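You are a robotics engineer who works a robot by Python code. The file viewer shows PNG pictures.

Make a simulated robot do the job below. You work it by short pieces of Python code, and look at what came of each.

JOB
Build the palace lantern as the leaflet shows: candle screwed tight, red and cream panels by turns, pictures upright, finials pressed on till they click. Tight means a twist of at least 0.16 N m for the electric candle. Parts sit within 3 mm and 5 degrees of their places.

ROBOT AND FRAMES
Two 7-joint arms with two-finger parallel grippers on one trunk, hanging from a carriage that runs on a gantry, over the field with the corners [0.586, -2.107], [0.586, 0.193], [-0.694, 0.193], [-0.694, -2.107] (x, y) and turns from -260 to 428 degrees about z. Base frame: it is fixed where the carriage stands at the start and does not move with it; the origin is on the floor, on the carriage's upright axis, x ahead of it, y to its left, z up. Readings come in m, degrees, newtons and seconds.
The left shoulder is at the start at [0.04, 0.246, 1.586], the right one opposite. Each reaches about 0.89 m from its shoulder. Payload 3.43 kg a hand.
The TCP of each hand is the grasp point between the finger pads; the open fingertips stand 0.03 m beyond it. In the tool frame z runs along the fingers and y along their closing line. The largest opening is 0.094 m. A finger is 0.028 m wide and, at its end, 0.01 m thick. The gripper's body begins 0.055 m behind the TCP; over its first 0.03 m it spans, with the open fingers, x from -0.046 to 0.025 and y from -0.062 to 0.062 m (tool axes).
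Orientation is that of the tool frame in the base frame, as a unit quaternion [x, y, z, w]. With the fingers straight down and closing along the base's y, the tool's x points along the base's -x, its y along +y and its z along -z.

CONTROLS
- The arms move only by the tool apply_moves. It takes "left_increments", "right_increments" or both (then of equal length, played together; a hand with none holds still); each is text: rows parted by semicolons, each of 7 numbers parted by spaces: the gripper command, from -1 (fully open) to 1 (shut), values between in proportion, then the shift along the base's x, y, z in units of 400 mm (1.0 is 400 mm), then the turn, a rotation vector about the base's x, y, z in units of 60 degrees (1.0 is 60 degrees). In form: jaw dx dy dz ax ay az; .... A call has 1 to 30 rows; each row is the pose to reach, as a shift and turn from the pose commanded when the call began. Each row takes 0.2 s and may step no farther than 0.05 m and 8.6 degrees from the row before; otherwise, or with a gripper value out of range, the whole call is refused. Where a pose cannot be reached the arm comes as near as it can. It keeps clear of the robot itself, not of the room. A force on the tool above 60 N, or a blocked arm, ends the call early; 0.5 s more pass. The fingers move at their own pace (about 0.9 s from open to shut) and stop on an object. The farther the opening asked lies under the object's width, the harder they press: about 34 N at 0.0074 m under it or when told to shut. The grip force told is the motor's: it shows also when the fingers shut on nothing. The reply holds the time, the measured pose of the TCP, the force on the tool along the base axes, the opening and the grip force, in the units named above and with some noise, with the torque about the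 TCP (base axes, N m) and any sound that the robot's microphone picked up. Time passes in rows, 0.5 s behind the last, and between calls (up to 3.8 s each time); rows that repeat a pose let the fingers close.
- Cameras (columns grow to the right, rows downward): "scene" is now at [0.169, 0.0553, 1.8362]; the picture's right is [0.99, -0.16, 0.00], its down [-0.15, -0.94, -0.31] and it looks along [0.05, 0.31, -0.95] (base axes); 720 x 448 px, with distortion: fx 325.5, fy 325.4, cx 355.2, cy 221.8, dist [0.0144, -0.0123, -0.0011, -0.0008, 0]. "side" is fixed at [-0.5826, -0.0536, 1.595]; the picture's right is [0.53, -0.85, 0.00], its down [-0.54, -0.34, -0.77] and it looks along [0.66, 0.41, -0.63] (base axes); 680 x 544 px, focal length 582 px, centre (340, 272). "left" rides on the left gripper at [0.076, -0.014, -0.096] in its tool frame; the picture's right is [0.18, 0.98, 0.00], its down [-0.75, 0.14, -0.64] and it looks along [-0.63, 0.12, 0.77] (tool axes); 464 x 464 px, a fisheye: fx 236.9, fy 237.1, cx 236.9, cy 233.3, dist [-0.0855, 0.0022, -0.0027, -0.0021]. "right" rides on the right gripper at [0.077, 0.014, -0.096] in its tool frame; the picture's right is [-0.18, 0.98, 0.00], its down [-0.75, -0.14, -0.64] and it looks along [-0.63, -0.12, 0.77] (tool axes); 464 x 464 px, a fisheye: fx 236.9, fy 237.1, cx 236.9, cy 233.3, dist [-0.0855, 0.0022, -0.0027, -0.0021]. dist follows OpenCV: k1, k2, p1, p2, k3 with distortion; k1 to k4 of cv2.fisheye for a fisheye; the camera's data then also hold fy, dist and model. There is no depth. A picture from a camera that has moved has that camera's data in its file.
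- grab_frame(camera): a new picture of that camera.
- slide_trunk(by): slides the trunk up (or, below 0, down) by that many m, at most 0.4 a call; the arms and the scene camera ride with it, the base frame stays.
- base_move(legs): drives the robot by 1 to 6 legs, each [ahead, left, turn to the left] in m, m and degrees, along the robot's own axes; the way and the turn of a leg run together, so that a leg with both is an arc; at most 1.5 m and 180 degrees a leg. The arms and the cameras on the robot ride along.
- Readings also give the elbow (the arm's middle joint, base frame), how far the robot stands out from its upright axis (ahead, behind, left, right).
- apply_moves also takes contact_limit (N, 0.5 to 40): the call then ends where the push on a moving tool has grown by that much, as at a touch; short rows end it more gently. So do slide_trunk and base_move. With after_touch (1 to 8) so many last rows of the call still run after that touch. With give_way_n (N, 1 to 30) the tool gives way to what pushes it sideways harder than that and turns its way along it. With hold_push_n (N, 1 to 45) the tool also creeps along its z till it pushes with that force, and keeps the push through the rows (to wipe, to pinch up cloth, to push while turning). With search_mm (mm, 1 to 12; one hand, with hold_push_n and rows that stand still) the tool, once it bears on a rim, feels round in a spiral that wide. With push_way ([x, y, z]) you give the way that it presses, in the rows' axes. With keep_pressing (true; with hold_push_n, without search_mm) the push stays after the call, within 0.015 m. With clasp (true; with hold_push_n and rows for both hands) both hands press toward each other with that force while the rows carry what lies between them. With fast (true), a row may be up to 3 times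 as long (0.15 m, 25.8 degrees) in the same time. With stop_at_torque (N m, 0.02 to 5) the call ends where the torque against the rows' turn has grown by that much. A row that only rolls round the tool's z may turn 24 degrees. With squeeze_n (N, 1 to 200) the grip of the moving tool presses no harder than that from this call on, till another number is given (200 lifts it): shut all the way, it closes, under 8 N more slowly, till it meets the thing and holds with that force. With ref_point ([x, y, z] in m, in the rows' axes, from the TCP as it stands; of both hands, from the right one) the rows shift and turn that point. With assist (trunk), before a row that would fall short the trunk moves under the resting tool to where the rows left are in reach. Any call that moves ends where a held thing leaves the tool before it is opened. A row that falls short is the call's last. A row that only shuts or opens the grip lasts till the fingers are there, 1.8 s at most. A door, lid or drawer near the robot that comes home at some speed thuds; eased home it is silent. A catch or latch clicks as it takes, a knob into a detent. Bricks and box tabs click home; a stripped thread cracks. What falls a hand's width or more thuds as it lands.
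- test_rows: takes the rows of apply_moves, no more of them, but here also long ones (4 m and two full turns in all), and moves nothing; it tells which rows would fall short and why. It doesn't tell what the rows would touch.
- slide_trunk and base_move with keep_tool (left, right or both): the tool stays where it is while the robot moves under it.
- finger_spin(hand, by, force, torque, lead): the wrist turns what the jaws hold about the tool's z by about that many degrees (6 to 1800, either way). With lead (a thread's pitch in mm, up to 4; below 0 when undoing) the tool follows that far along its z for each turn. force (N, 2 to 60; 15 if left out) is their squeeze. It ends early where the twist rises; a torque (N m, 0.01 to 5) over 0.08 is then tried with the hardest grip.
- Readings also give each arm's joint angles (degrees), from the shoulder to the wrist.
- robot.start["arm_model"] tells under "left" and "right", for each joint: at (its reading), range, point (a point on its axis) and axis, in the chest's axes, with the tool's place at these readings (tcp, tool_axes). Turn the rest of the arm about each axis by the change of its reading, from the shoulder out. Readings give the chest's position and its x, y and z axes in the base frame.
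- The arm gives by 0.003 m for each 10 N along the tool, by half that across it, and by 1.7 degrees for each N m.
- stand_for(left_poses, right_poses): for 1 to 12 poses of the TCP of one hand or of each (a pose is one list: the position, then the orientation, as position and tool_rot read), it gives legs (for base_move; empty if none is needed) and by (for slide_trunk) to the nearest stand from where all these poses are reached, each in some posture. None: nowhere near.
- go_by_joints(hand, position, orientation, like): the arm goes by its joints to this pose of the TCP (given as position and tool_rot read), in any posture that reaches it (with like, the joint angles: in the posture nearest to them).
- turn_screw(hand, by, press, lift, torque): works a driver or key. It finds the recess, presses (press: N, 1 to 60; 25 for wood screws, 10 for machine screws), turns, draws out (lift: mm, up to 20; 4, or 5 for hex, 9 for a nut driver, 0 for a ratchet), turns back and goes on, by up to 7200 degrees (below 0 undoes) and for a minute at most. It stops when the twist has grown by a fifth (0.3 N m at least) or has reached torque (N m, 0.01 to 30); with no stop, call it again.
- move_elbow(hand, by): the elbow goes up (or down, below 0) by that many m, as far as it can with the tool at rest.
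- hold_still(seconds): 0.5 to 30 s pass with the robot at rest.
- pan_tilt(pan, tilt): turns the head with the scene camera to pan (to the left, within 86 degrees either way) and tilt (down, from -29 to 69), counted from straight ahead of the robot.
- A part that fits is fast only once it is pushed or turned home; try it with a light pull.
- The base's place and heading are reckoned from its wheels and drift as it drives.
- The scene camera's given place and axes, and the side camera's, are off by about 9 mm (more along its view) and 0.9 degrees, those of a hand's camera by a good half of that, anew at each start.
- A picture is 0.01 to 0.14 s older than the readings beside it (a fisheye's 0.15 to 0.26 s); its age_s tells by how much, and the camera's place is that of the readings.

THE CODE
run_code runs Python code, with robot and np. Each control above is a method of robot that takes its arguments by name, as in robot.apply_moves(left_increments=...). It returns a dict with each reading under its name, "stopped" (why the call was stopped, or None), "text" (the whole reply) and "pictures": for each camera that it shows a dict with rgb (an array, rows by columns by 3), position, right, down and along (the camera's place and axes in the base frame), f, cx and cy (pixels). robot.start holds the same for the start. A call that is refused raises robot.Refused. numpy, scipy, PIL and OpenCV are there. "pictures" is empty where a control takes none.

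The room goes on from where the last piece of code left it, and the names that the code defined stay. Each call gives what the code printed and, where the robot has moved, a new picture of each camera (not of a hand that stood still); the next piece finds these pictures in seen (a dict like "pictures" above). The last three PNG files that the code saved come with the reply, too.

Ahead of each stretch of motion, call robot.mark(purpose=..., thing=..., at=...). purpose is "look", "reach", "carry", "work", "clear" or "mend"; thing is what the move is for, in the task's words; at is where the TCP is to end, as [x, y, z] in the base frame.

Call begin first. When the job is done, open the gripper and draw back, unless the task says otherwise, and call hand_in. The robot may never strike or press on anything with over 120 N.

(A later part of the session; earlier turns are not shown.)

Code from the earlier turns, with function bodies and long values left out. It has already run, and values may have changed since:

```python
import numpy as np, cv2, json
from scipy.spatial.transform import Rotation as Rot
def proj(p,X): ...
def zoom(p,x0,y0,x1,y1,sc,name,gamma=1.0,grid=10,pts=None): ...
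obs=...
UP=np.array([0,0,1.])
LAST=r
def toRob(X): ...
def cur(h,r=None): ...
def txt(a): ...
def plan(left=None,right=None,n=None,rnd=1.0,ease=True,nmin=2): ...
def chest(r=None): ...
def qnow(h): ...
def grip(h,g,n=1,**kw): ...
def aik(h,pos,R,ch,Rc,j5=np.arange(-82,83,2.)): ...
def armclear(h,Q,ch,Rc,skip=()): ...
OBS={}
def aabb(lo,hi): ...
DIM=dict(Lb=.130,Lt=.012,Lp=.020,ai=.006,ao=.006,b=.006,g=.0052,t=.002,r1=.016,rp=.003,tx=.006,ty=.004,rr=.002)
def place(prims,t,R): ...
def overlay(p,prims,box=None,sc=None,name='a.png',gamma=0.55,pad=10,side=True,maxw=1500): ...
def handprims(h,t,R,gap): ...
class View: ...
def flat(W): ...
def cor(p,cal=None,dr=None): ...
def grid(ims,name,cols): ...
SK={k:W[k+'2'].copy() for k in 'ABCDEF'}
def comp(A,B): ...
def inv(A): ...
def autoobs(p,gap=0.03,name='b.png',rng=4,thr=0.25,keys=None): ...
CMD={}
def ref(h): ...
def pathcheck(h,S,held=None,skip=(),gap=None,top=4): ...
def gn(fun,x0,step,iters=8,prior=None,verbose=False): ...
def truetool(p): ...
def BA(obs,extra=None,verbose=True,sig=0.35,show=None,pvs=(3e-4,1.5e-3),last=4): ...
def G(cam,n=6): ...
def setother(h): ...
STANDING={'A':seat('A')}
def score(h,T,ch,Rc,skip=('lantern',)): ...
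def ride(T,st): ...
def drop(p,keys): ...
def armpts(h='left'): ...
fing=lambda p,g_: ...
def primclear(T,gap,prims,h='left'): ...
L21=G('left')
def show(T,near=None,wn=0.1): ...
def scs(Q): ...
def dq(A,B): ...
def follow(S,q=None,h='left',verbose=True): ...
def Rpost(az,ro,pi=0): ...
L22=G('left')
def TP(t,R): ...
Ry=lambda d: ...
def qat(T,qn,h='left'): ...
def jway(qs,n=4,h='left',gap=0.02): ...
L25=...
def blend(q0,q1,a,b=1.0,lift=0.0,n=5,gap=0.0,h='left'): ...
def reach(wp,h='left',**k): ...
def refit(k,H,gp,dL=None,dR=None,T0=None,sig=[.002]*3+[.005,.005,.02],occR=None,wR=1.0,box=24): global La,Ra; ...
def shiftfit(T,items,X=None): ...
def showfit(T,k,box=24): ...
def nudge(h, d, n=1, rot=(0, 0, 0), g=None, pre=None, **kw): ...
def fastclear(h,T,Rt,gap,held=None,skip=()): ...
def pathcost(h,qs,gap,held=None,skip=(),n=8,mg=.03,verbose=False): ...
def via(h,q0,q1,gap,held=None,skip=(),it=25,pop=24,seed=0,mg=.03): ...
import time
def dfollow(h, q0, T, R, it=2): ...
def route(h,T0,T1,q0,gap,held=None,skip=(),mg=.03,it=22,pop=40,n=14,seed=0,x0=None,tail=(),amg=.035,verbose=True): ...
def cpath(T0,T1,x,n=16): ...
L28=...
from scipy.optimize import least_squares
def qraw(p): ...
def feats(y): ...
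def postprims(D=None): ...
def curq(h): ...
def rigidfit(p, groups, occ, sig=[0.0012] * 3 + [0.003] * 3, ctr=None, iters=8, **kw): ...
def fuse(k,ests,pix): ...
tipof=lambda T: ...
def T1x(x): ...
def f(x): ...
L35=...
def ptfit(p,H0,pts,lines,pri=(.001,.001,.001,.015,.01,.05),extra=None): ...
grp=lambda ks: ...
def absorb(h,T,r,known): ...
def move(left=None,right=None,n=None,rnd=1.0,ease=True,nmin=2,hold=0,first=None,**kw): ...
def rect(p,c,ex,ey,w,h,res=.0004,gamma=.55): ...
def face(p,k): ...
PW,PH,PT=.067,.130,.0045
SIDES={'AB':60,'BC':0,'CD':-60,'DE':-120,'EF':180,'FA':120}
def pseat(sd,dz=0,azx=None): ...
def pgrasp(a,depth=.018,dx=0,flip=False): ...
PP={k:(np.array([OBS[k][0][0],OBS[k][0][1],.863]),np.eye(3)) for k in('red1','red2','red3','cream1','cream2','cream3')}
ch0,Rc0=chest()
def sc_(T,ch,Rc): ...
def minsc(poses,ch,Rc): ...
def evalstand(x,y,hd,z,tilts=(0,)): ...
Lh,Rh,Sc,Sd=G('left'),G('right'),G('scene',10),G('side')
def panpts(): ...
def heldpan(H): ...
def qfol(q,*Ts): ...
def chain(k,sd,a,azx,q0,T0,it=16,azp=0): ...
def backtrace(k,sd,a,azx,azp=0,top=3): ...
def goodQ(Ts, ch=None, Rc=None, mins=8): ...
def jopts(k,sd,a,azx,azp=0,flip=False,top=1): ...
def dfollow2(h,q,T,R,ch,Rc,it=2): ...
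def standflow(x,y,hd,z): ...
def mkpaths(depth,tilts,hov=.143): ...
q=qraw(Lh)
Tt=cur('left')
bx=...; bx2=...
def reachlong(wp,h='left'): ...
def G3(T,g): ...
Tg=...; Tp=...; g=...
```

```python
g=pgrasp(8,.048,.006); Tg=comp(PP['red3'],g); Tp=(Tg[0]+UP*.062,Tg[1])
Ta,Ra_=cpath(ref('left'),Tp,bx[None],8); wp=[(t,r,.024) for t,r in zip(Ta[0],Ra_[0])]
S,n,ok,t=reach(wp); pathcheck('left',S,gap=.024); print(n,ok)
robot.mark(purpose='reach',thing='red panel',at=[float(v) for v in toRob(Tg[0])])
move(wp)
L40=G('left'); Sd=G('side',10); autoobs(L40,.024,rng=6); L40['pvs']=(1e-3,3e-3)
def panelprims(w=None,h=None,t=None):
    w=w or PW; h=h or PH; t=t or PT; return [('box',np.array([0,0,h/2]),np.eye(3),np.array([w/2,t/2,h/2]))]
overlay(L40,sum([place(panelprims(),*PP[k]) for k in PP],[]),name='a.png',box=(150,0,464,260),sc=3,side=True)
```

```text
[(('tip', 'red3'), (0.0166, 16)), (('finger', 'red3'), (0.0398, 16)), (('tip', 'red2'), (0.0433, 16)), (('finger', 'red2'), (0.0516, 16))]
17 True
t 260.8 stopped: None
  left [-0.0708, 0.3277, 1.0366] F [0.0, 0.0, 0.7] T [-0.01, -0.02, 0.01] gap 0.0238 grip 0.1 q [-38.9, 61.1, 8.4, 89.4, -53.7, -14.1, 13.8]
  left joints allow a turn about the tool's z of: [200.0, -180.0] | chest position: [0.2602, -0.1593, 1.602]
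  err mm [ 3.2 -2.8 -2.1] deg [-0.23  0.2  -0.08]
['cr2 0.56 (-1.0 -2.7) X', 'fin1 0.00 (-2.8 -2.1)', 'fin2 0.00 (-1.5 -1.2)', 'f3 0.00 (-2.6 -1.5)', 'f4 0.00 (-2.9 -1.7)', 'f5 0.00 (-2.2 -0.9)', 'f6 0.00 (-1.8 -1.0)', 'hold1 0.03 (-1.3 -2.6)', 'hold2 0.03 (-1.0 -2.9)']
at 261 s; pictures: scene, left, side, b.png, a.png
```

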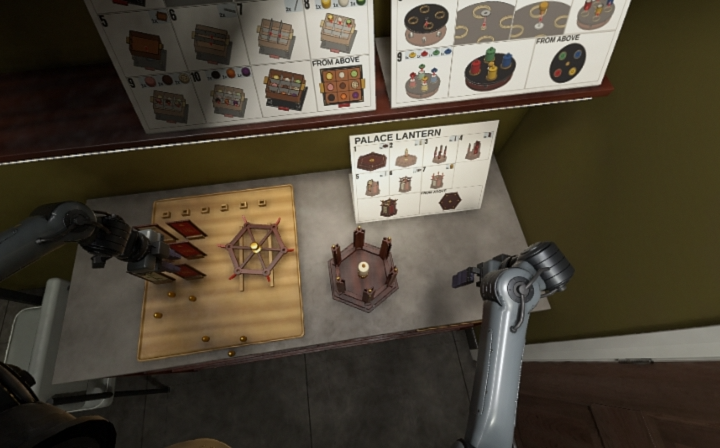

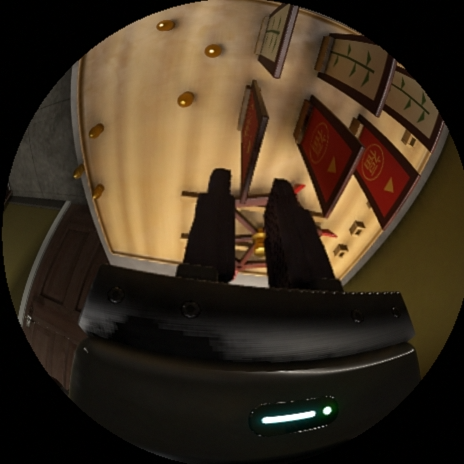

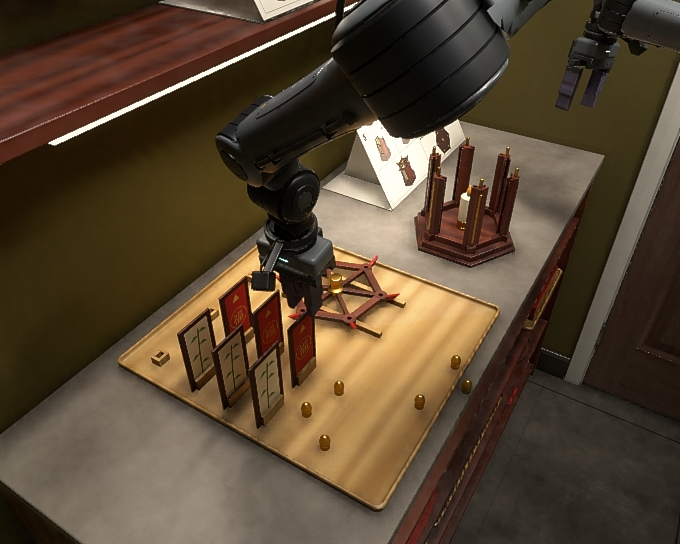

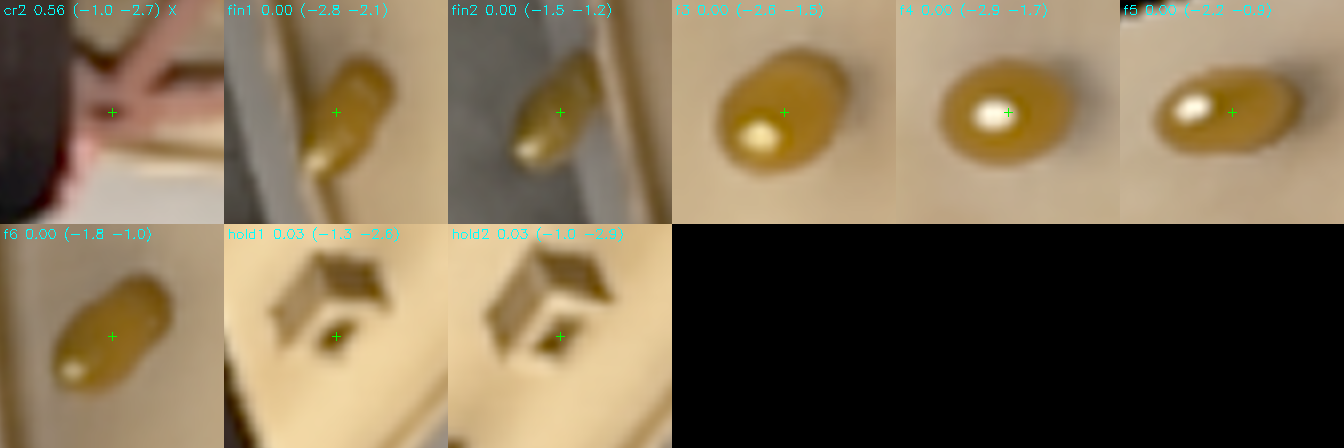

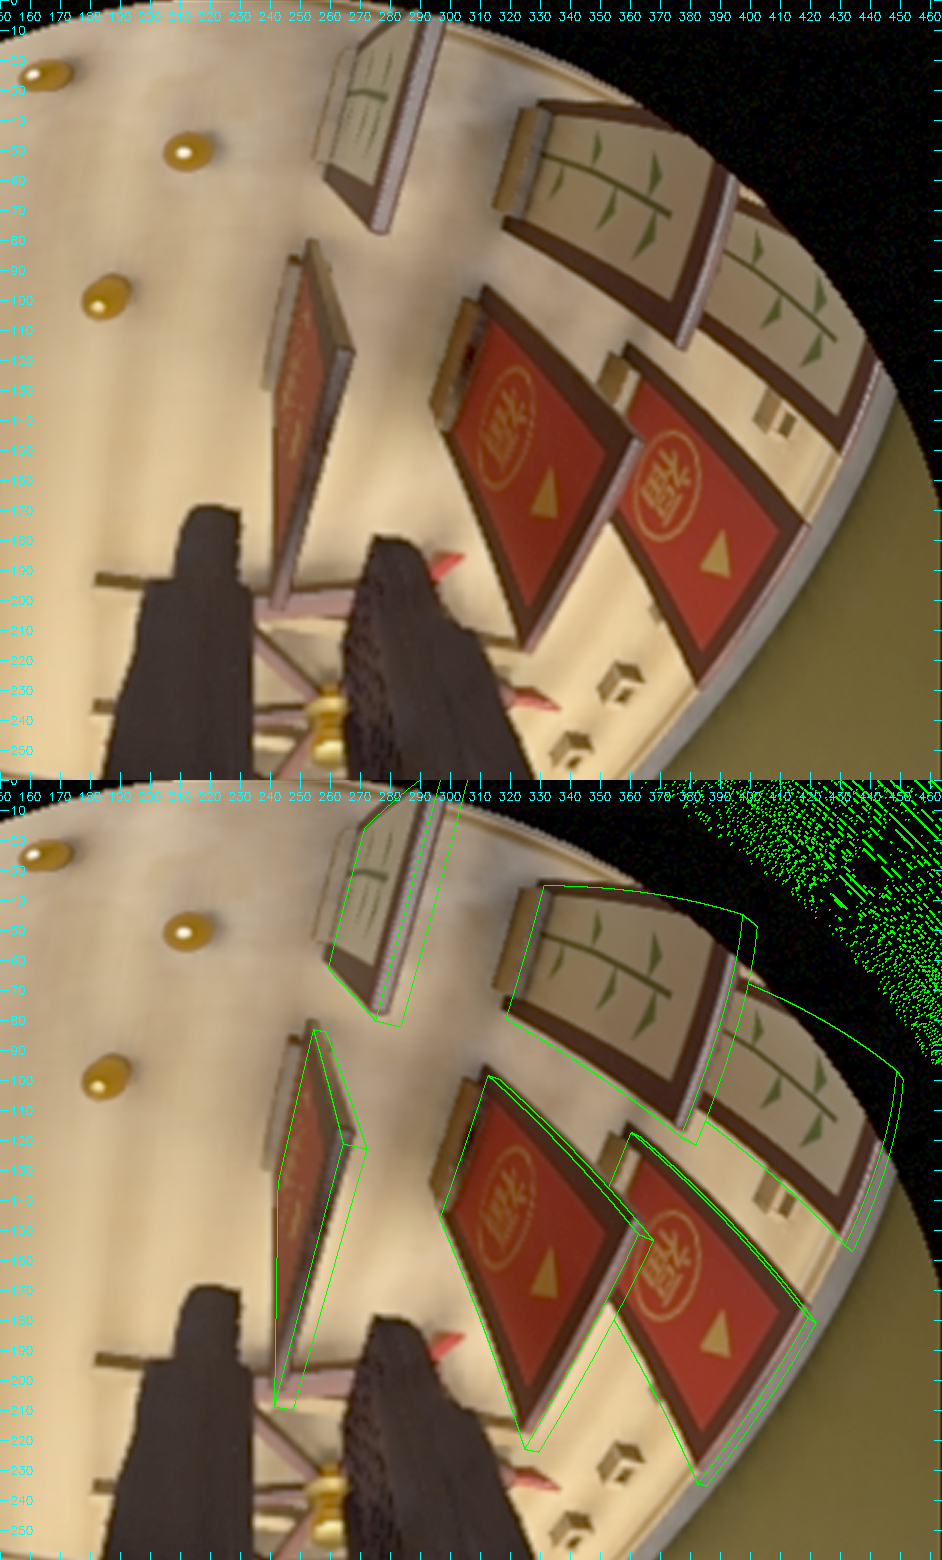

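```python
W=BA(obs,flat,last=1)
def panelprims(w=None,h=None,t=None,bd=.008):
    w=w or PW; h=h or PH; t=t or PT; I=np.eye(3)
    return [('box',np.array([0,0,h/2]),I,np.array([w/2,t/2,h/2])),('box',np.array([0,0,h/2]),I,np.array([w/2-bd,t/2+.00005,h/2-bd]))]
racks=[('box',)+aabb([PP[k][0][0]-.026,PP[k][0][1]-.007,.86],[PP[k][0][0]+.026,PP[k][0][1]+.007,.879]) for k in PP]
names=list(PP); allp=lambda P,*d:{k:place(panelprims(*d),*P[k]) for k in P}
A0=allp(PP); Vs=[]
for p,ks,g_ in((L40,names,.024),(L25,['red1','red2'],.022),(L22,['red1','red2'],.011),(L21,['red2'],.011),(L28,['cream1'],.044)):
    for k in ks:
        try: Vs.append((k,View(p,A0[k],occ=racks+fing(p,g_)+sum([A0[j] for j in names if j!=k],[]),pad=3,grow=2,ss=3)))
        except Exception as e: print(k,e)
def fun(x):
    d=(PW+x[0],PH+x[1],PT+x[2],.008+x[3]); P={k:(PP[k][0]+[x[4+i//3],x[6+i%3],0],PP[k][1]) for i,k in enumerate(names)}; A=allp(P,*d)
    return np.concatenate([v.res(A[k]) for k,v in Vs])
tic=time.time(); x,sd,c,rms=gn(fun,np.zeros(9),[.0005]*9,6,(np.zeros(9),np.array([.003]*9))); print((x*1000).round(2),(sd*1000).round(2),c,rms,time.time()-tic)
PW,PH,PT,BD=PW+x[0],PH+x[1],PT+x[2],.008+x[3]; PP={k:(PP[k][0]+[x[4+i//3],x[6+i%3],0],PP[k][1]) for i,k in enumerate(names)}; print(PW,PH,PT,BD,{k:PP[k][0] for k in PP})
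overlay(L40,sum([place(panelprims(bd=BD),*PP[k]) for k in PP],[]),name='a.png',box=(225,60,395,230),sc=4.3,side=True)
```

```text
left [-6.74  0.57  8.85] [-0.316  0.     0.288]
right [ -1.47   0.53 -12.12] [-0.018  0.253  0.138]
drift 4 [1.23 1.46] -0.1
  L40 8 rms 0.35 [-0.03  0.88 -0.8 ] [-0.2   0.11  0.13]
[-1.25  1.74 -1.44  0.05 -3.   -0.18 -2.37 -0.52  0.6 ] [0.11 0.09 0.05 0.08 0.07 0.06 0.05 0.06 0.05] 2928.6550186395184 0.05112383985541305 21.567184448242188
0.06574517334631064 0.13173748906926344 0.0030637981452113303 0.00804839311573529 {'red1': array([-0.078 ,  0.4596,  0.863 ]), 'red2': array([-0.078 ,  0.3955,  0.863 ]), 'red3': array([-0.078 ,  0.3306,  0.863 ]), 'cream1': array([-0.1682,  0.4596,  0.863 ]), 'cream2': array([-0.1682,  0.3955,  0.863 ]), 'cream3': array([-0.1682,  0.3306,  0.863 ])}
at 261 s; pictures: a.png
```

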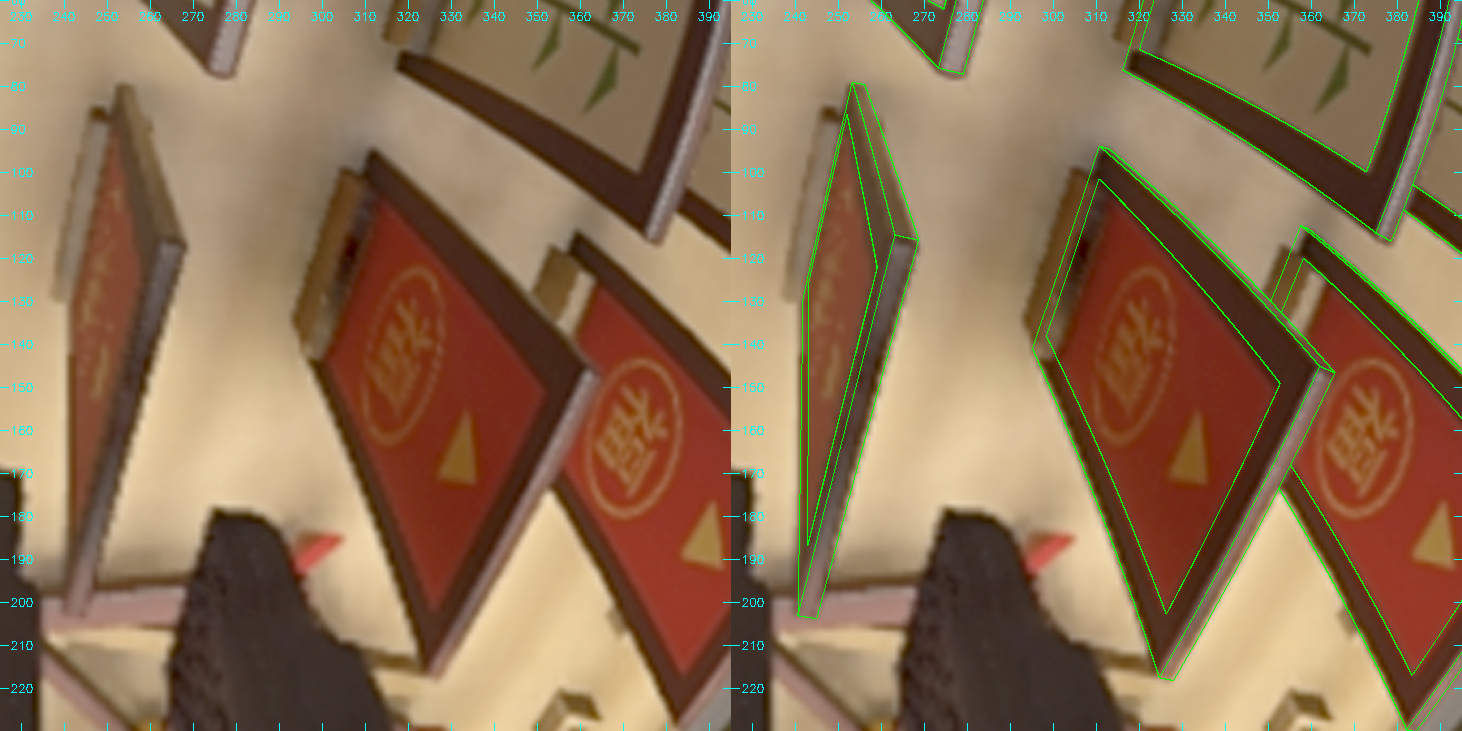

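```python
PH=.131
for k in PP: PP[k]=(np.array([PP[k][0][0],PP[k][0][1],.8637]),PP[k][1]); OBS[k]=(PP[k][0]+UP*PH/2,np.eye(3),np.array([PW/2,.002,PH/2]))
def panelprims(w=None,h=None,t=None,bd=.008):
    w=w or PW; h=h or PH; t=t or PT; I=np.eye(3)
    return [('box',np.array([0,0,h/2]),I,np.array([w/2,t/2,h/2])),('box',np.array([0,0,h/2]),I,np.array([w/2-bd,t/2+.00005,h/2-bd]))]
def cmdfor(p,Ttrue_goal,wt=1.0):
    # commanded pose for a true tool pose, from an anchored picture taken at the present pose
    off=ref('left')[0]-truetool(p)[0]; return (Ttrue_goal[0]+wt*off,Ttrue_goal[1])
g=pgrasp(8,.048,.006); print(cur('left')[0],ref('left')[0],truetool(L40)[0]); CMD['left']=(toRob(.5*(ref('left')[0]+cur('left')[0])),CMD['left'][1])
Tg=cmdfor(L40,comp(PP['red3'],g))
move([(Tg[0]+UP*.04,Tg[1],.018),(Tg[0],Tg[1],.014)],n=5)
L41=G('left'); Hp=inv(g)
def panfit(p,T,occ,sig,iters=6):
    D_=rigidfit(p,[place(panelprims(),*T)],occ,sig=sig,ctr=T[0]+T[1][:,2]*.1,iters=iters,pad=3,grow=2); return comp(D_,T)
q41={k:v for k,v in L41.items()}; T=panfit(q41,comp(cur('left'),Hp),handprims('left',*cur('left'),.014)+racks,[.002,.002,.0007,.003,.003,.005])
Hh=comp(inv(cur('left')),T); print('panel top middle in tool',((Hh[0]+Hh[1][:,2]*PH)*1000).round(1),'nominal',((Hp[0]+Hp[1][:,2]*PH)*1000).round(1),np.degrees(Rot.from_matrix(Hh[1]@g[1]).as_rotvec()).round(2))
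overlay(L41,place(panelprims(),*T),name='a.png',box=(215,70,305,230),sc=6.5)
```

```text
[-0.0687  0.3297  1.0366] [-0.0703  0.3311  1.0376] [-0.0685  0.33    1.0381]
t 262.2 stopped: None
  left [-0.0805, 0.3304, 0.9759] F [-0.1, 0.0, 0.3] T [0.0, 0.02, -0.02] gap 0.0147 grip 0.0 q [-27.7, 56.1, -2.5, 76.3, -49.3, -13.3, 4.4]
  left joints allow a turn about the tool's z of: [200.0, -360.0] | chest position: [0.2602, -0.1593, 1.602]
  err mm [-1.2  1.4 -1.5] deg [-0.   -0.02 -0.1 ]
rigid [ 1.68 -0.46  0.62] [-0.29 -0.09 -0.13] sd [0.42 0.19 0.53] rms 0.038
panel top middle in tool [ -2.2  -0.3 -16.8] nominal [ -0.5   0.  -16.4] [ 0.31 -0.09  0.08]
at 262 s; pictures: scene, left, side, a.png
```

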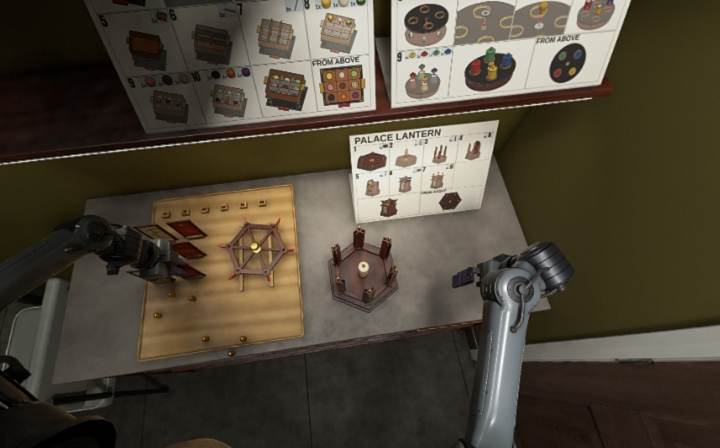

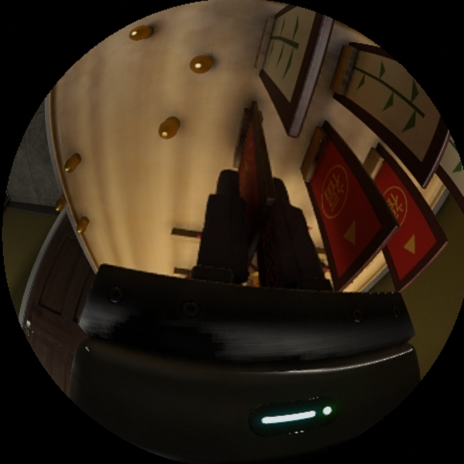

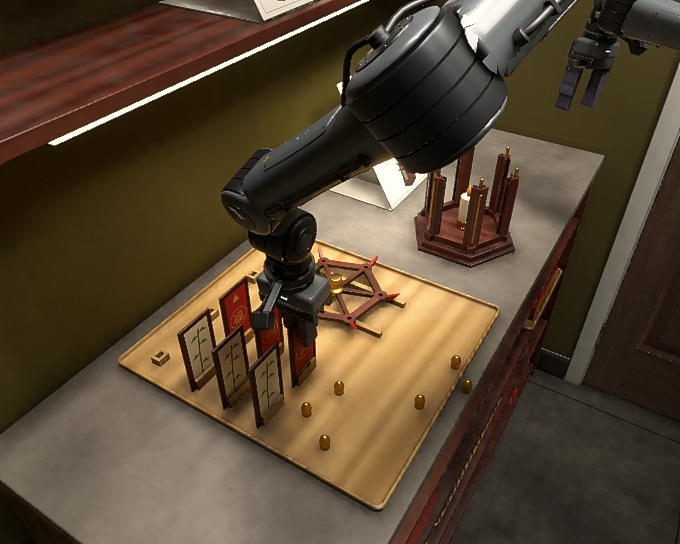

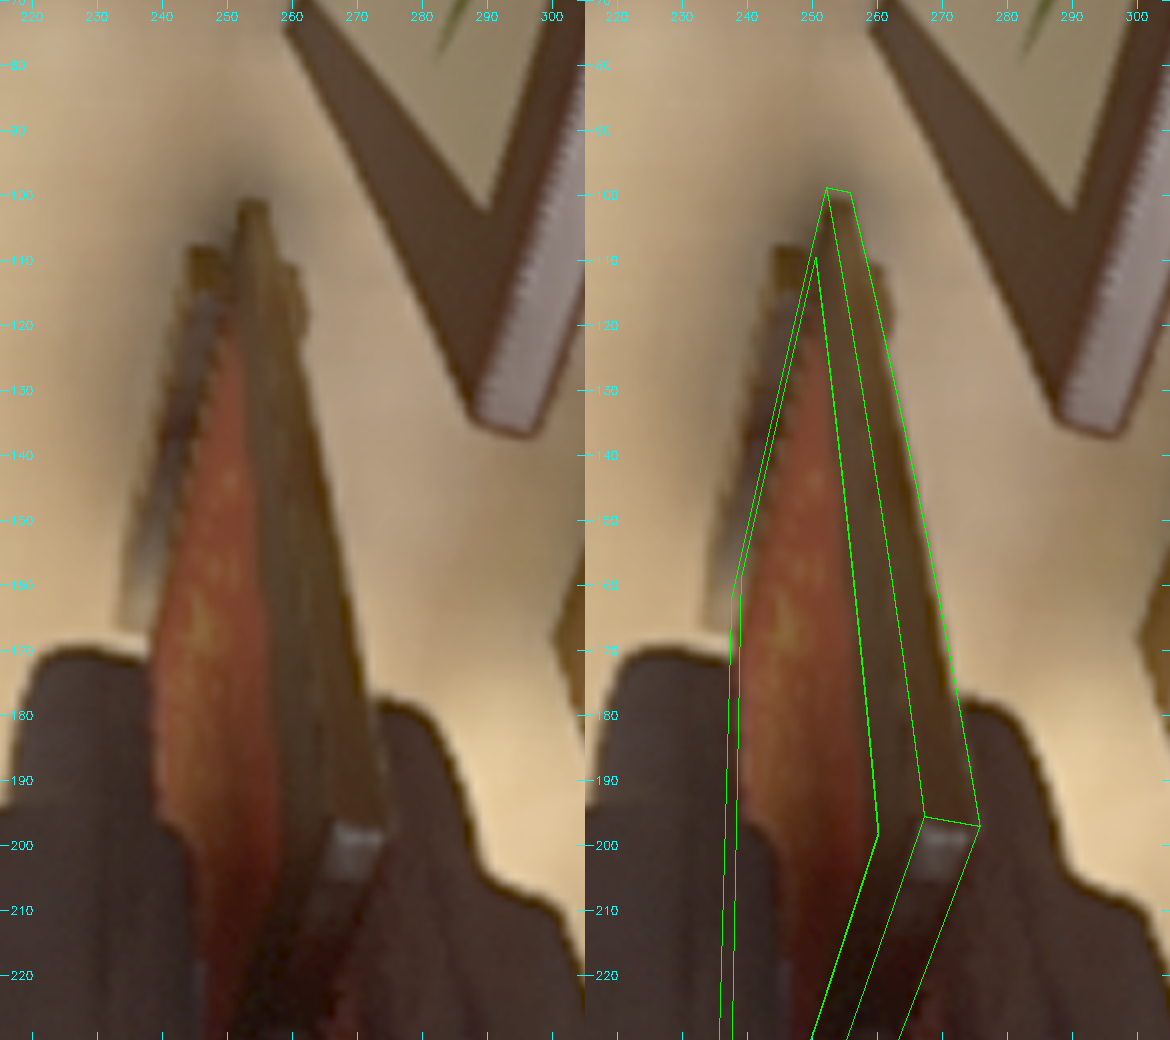

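```python
grip('left',0.0,n=2,squeeze_n=22); gp=LAST['left_finger_gap']
L42=G('left')
def panpt(p,H0,pts,pri=(.0015,.0003,.0012,.002,.004,.002)):
    # pts: corners of the panel's mid-plane, keys (sx,sz) sx=-1 near the camera
    q=qraw(p); Tt=truetool({k:v for k,v in p.items() if k!='pv'}); c0=np.zeros(3)
    def Hx(x): R=Rot.from_rotvec(x[3:]).as_matrix(); return R@H0[0]+x[:3],R@H0[1]
    def f(x):
        t,R=comp(Tt,Hx(x)); return np.r_[np.concatenate([(proj(q,t+R@np.array([sx*PW/2,0,sz*PH]))[0]-v)/.5 for (sx,sz),v in pts.items()]),x/np.array(pri)]
    o=least_squares(f,np.zeros(6),x_scale=pri); print((o.x[:3]*1000).round(2),np.degrees(o.x[3:]).round(2),o.fun.round(1)); return Hx(o.x)
overlay(L42,place(panelprims(),*comp(cur('left'),Hh)),name='a.png',box=(215,70,305,230),sc=6.5)
def plancarry(k,sd,azx,H,top=.165,hov=.143,seeds=(0,1,2),lift=.032):
    t1,R1=ref('left'); Tl=(t1+UP*lift,R1); g=inv(H); Tq=comp(pseat(sd,top,azx),g); Th=comp(pseat(sd,hov,azx),g); OBS.pop(k,None); setother('left')
    for s in seeds:
        rw,bx,Q=route('left',Tl,Tq,qfol(qnow('left'),Tl),.005,heldpan(H),tail=[comp(pseat(sd,dz,azx),g) for dz in(.14,.07,0)],it=20,skip=tuple(n for n in OBS if n.startswith('rack')),mg=.022,seed=s)
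        wp=[(t1+UP*lift*.75,R1,0.0),G3(Tl,0.0)]+[(a,b,0.0) for a,b,c in rw]+[G3(Th,0.0)]
        ok,t=reachlong(wp+[G3(comp(pseat(sd,-.003,azx),g),0)]); S,n,ok2,t2=reach(wp); print(n,ok,ok2,t[:150],t2[:150])
        if ok and ok2: break
    pathcheck('left',S,heldpan(H),gap=.005,top=5,skip=tuple(n for n in OBS if n.startswith('rack'))); print(np.array([w[0] for w in wp]).round(3)); return wp
H=Hh; wp=plancarry('red3','AB',-30,H)
```

```text
t 263.4 stopped: None
  left [-0.0806, 0.3306, 0.976] F [-0.1, 0.6, -1.1] T [-0.02, 0.0, -0.01] gap 0.0075 grip 25.2 q [-27.6, 56.1, -2.5, 76.3, -49.3, -13.3, 4.4]
  left joints allow a turn about the tool's z of: [200.0, -360.0] | chest position: [0.2602, -0.1593, 1.602]
len 0.58 turn 90 dj 167 hand +0.000 env 0.039 body 0.022 lim 10 j2 -10 pen 0.42 qend [ 17. -10.  -4.  63.   4. -78. -82.]
18 True True every row is in reach every row is in reach
[(('held', 'pinA'), (0.0045, 17)), (('held', 'pinB'), (0.0046, 16)), (('held', 'postA'), (0.0129, 17)), (('held', 'postB'), (0.0129, 17)), (('held', 'tray'), (0.0234, 0))]
[[-0.078  0.331  1.001]
 [-0.078  0.331  1.009]
 [-0.004  0.326  1.023]
 [ 0.069  0.329  1.05 ]
 [ 0.142  0.336  1.085]
 [ 0.213  0.345  1.122]
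 [ 0.281  0.353  1.155]
 [ 0.346  0.354  1.179]
 [ 0.407  0.347  1.188]
 [ 0.463  0.328  1.176]
 [ 0.463  0.328  1.154]]
at 263 s; pictures: scene, left, side, a.png
```

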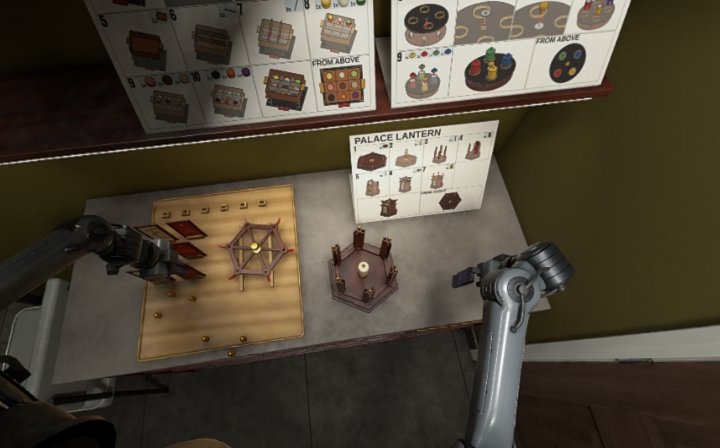

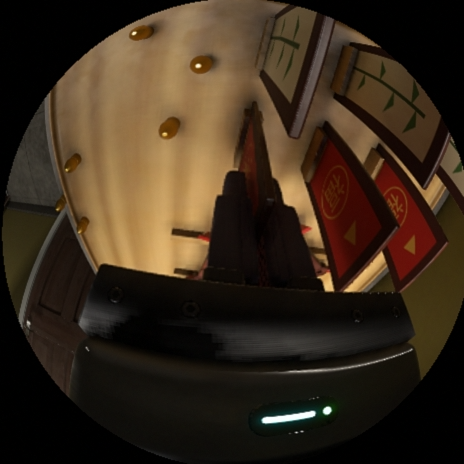

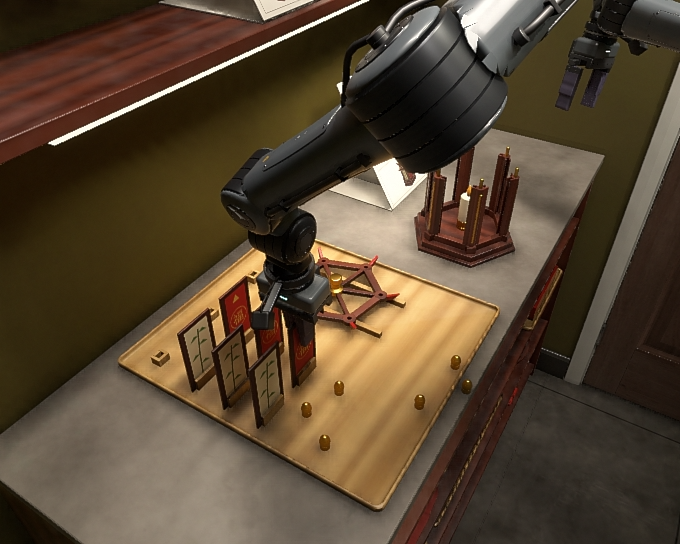

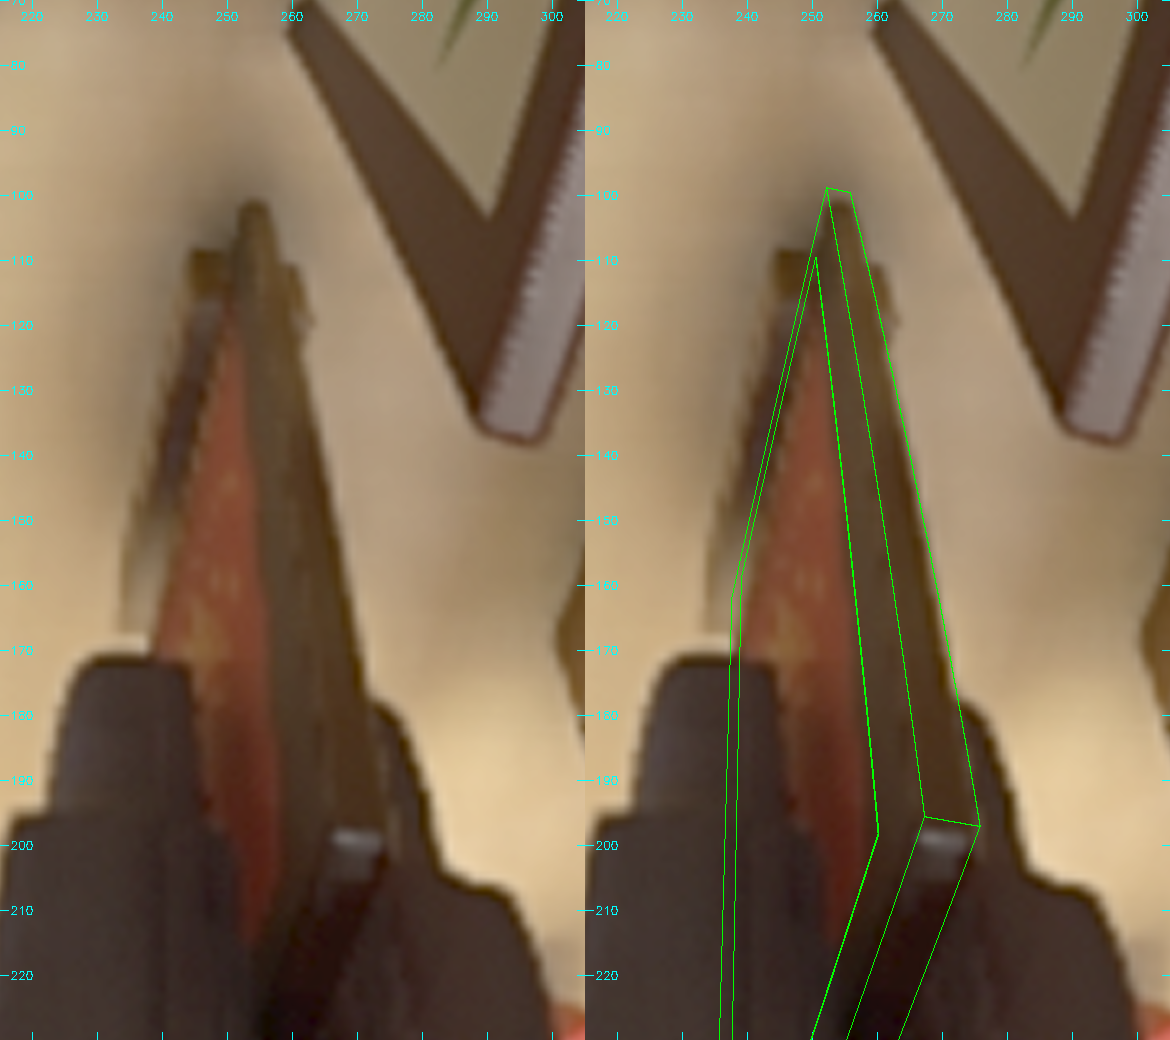

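```python
L42b=G('left',16); a=zoom(L42b,200,160,320,290,6,'tmp.jpg',.33,10); b=zoom(L35,200,160,320,290,6,'tmp.jpg',.4,10); grid([a,b],'a.png',2)
Sd=G('side',10); zoom(Sd,265,290,335,390,9,'b.png',.5,10)
print(LAST['text'])
```

```text
t: 263.4
left_position: [-0.0806, 0.3306, 0.976]
left_tool_rot: [0.0, 0.998, 0.0, 0.07]
left_contact_force: [-0.1, 0.6, -1.1]
left_mean force: [0.04, -0.07, 0.2]
left_wrist_torque: [-0.02, 0.0, -0.01]
left_finger_gap: 0.0075
left_gripper_force: 25.2
left_joint angles: [-27.6, 56.1, -2.5, 76.3, -49.3, -13.3, 4.4]
left_elbow: [-0.1882, 0.1197, 1.4183]
right_position: [0.6707, 0.1417, 1.1197]
right_tool_rot: [-0.58, 0.808, 0.084, -0.061]
right_contact_force: [-0.9, -0.6, 0.0]
right_mean force: [0.03, -0.04, 0.04]
right_wrist_torque: [-0.04, -0.01, 0.0]
right_finger_gap: 0.094
right_gripper_force: 0.1
right_joint angles: [13.0, -4.4, -8.6, 86.1, 41.4, -104.4, -46.4]
right_elbow: [0.5187, -0.1599, 1.2805]
left joints allow a turn about the tool's z of: [200.0, -360.0]
trunk travel left (down, up): [-0.754, 0.027]
robot x, y, heading: [0.2594, -0.1618, 56.0]
stands out: [0.547, 0.102, 0.665, 0.308]
chest position: [0.2602, -0.1593, 1.602]
chest axes: [[0.5589, 0.8293, 0.0], [-0.8293, 0.5589, 0.0], [0.0, 0.0, 1.0]]
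head pan, tilt: [25.0, 66.1]
at 263 s; pictures: a.png, b.png
```

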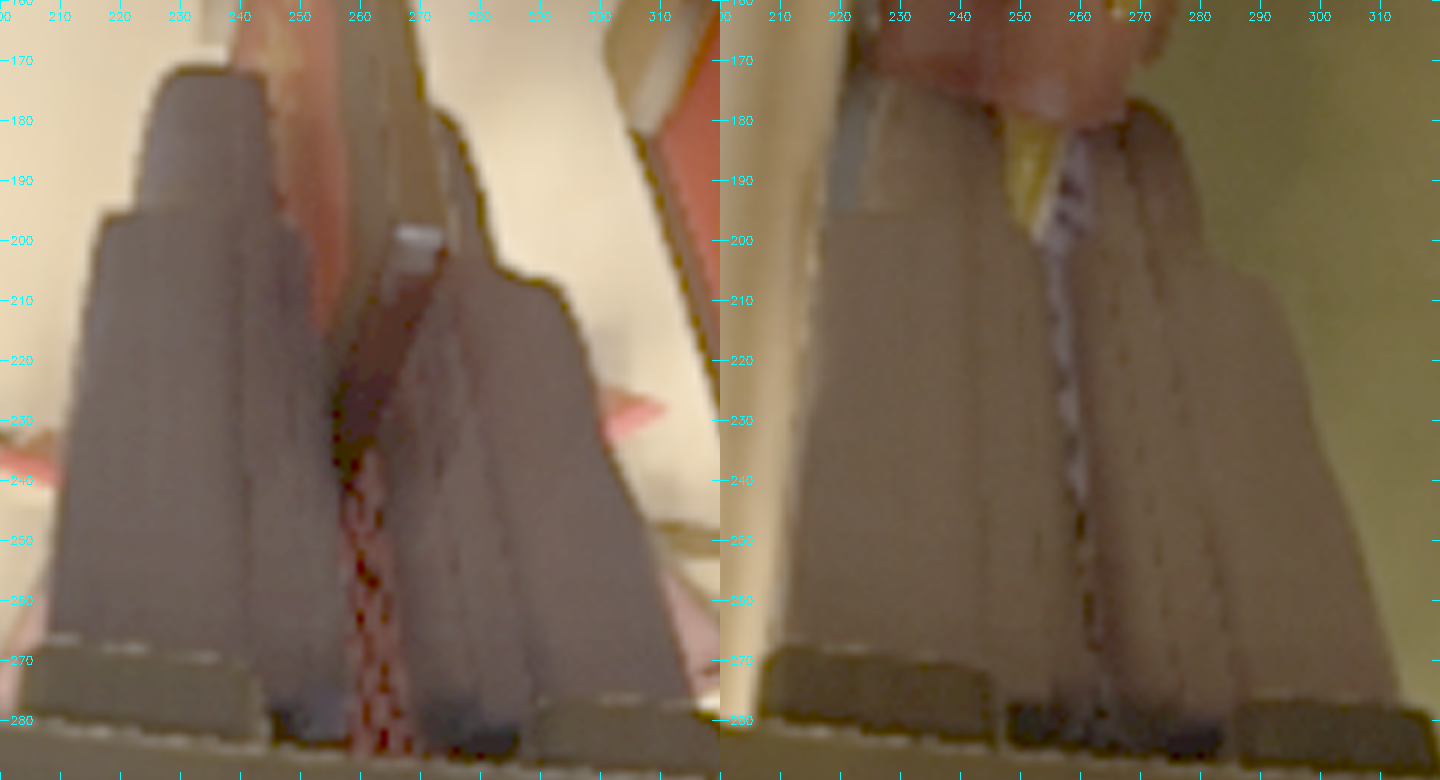

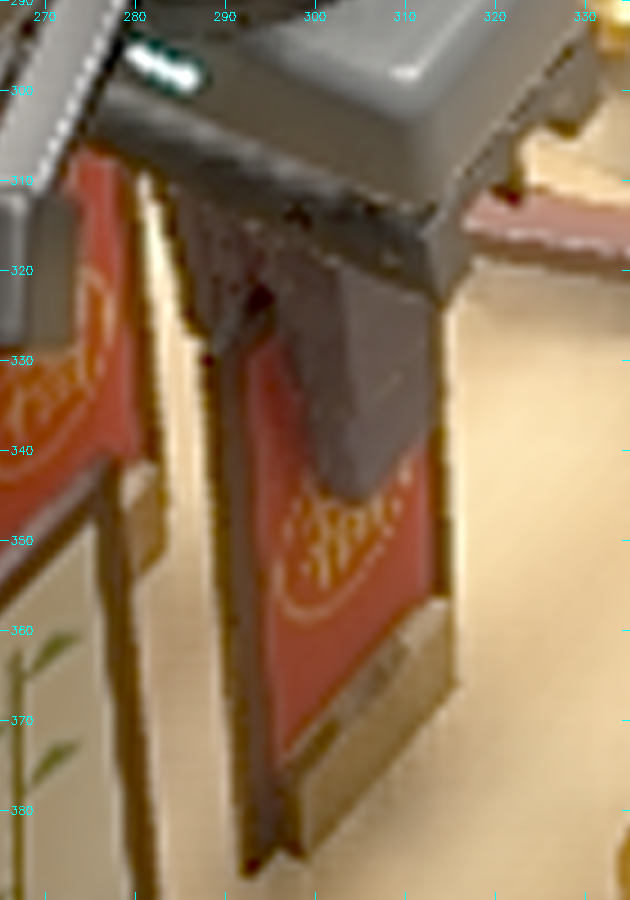

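```python
H=panpt(L42,Hh,{(-1,0):(254.3,100.8),(-1,1):(270.3,197.6)})
g=inv(H); Th=comp(pseat('AB',.143,-30),g); d=Th[0]-wp[-1][0]; wp[-1]=G3(Th,0.0); wp[-2]=(wp[-2][0]+d,Th[1],0.0)
robot.mark(purpose='carry',thing='red panel',at=[float(v) for v in toRob(comp(pseat('AB',0,-30),g)[0])])
move(wp,nmin=22)
def preport(T,sd,azx):
    S0=pseat(sd,DIM['Lb'],azx); e=comp(inv(S0),T); c=[e[0]+e[1]@np.array([s*PW/2,0,0]) for s in(-1,1)]
    print('corners mm (along,across,up): near',((c[0]-[-PW/2,0,0])*1000).round(2),'far',((c[1]-[PW/2,0,0])*1000).round(2),'rot',np.degrees(Rot.from_matrix(e[1]).as_rotvec()).round(2)); return e
def pshow(T,sd,Ls=None,Rs_=None,posts=None):
    pr=place(panelprims(),*T)+sum([place(postprims(),*(posts or STANDING)[k]) for k in sd],[]); Ls=Ls or Lh; Rs_=Rs_ or Rh
    uv=proj(cor(Ls),[SK[k]+UP*DIM['Lb'] for k in sd]); c=uv.mean(0).astype(int); overlay(Ls,pr,name='a.png',box=(c[0]-32,c[1]-56,c[0]+32,c[1]+56),sc=9.5)
    uv=proj(cor(Rs_),[SK[k]+UP*DIM['Lb'] for k in sd]); c=uv.mean(0).astype(int); overlay(Rs_,pr,name='b.png',box=(c[0]-30,c[1]-38,c[0]+34,c[1]+38),sc=11)
Lh,Rh=G('left',8),G('right',8); T=comp(cur('left'),H); preport(T,'AB',-30); pshow(T,'AB')
```

```text
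[-1.11  0.07  0.71] [-0.08 -0.11  0.02] [-1.1 -0.7  0.4  0.2 -0.7  0.2  0.6 -0.7 -0.5  0.2]
t 268.2 stopped: None
  left [0.4585, 0.328, 1.1559] F [0.2, -0.1, -0.2] T [0.01, 0.02, 0.0] gap 0.0075 grip 24.4 q [15.2, -10.1, -6.5, 87.5, -1.7, -101.8, -74.8]
  left joints allow a turn about the tool's z of: [10.0, -60.0] | chest position: [0.2602, -0.1593, 1.602]
  err mm [-1.   0.9  1.1] deg [ 0.02 -0.1   0.11]
corners mm (along,across,up): near [-1.16  0.36 13.3 ] far [-1.16  0.48 13.38] rot [ 0.07 -0.07  0.11]
at 268 s; pictures: scene, left, side, a.png, b.png
```

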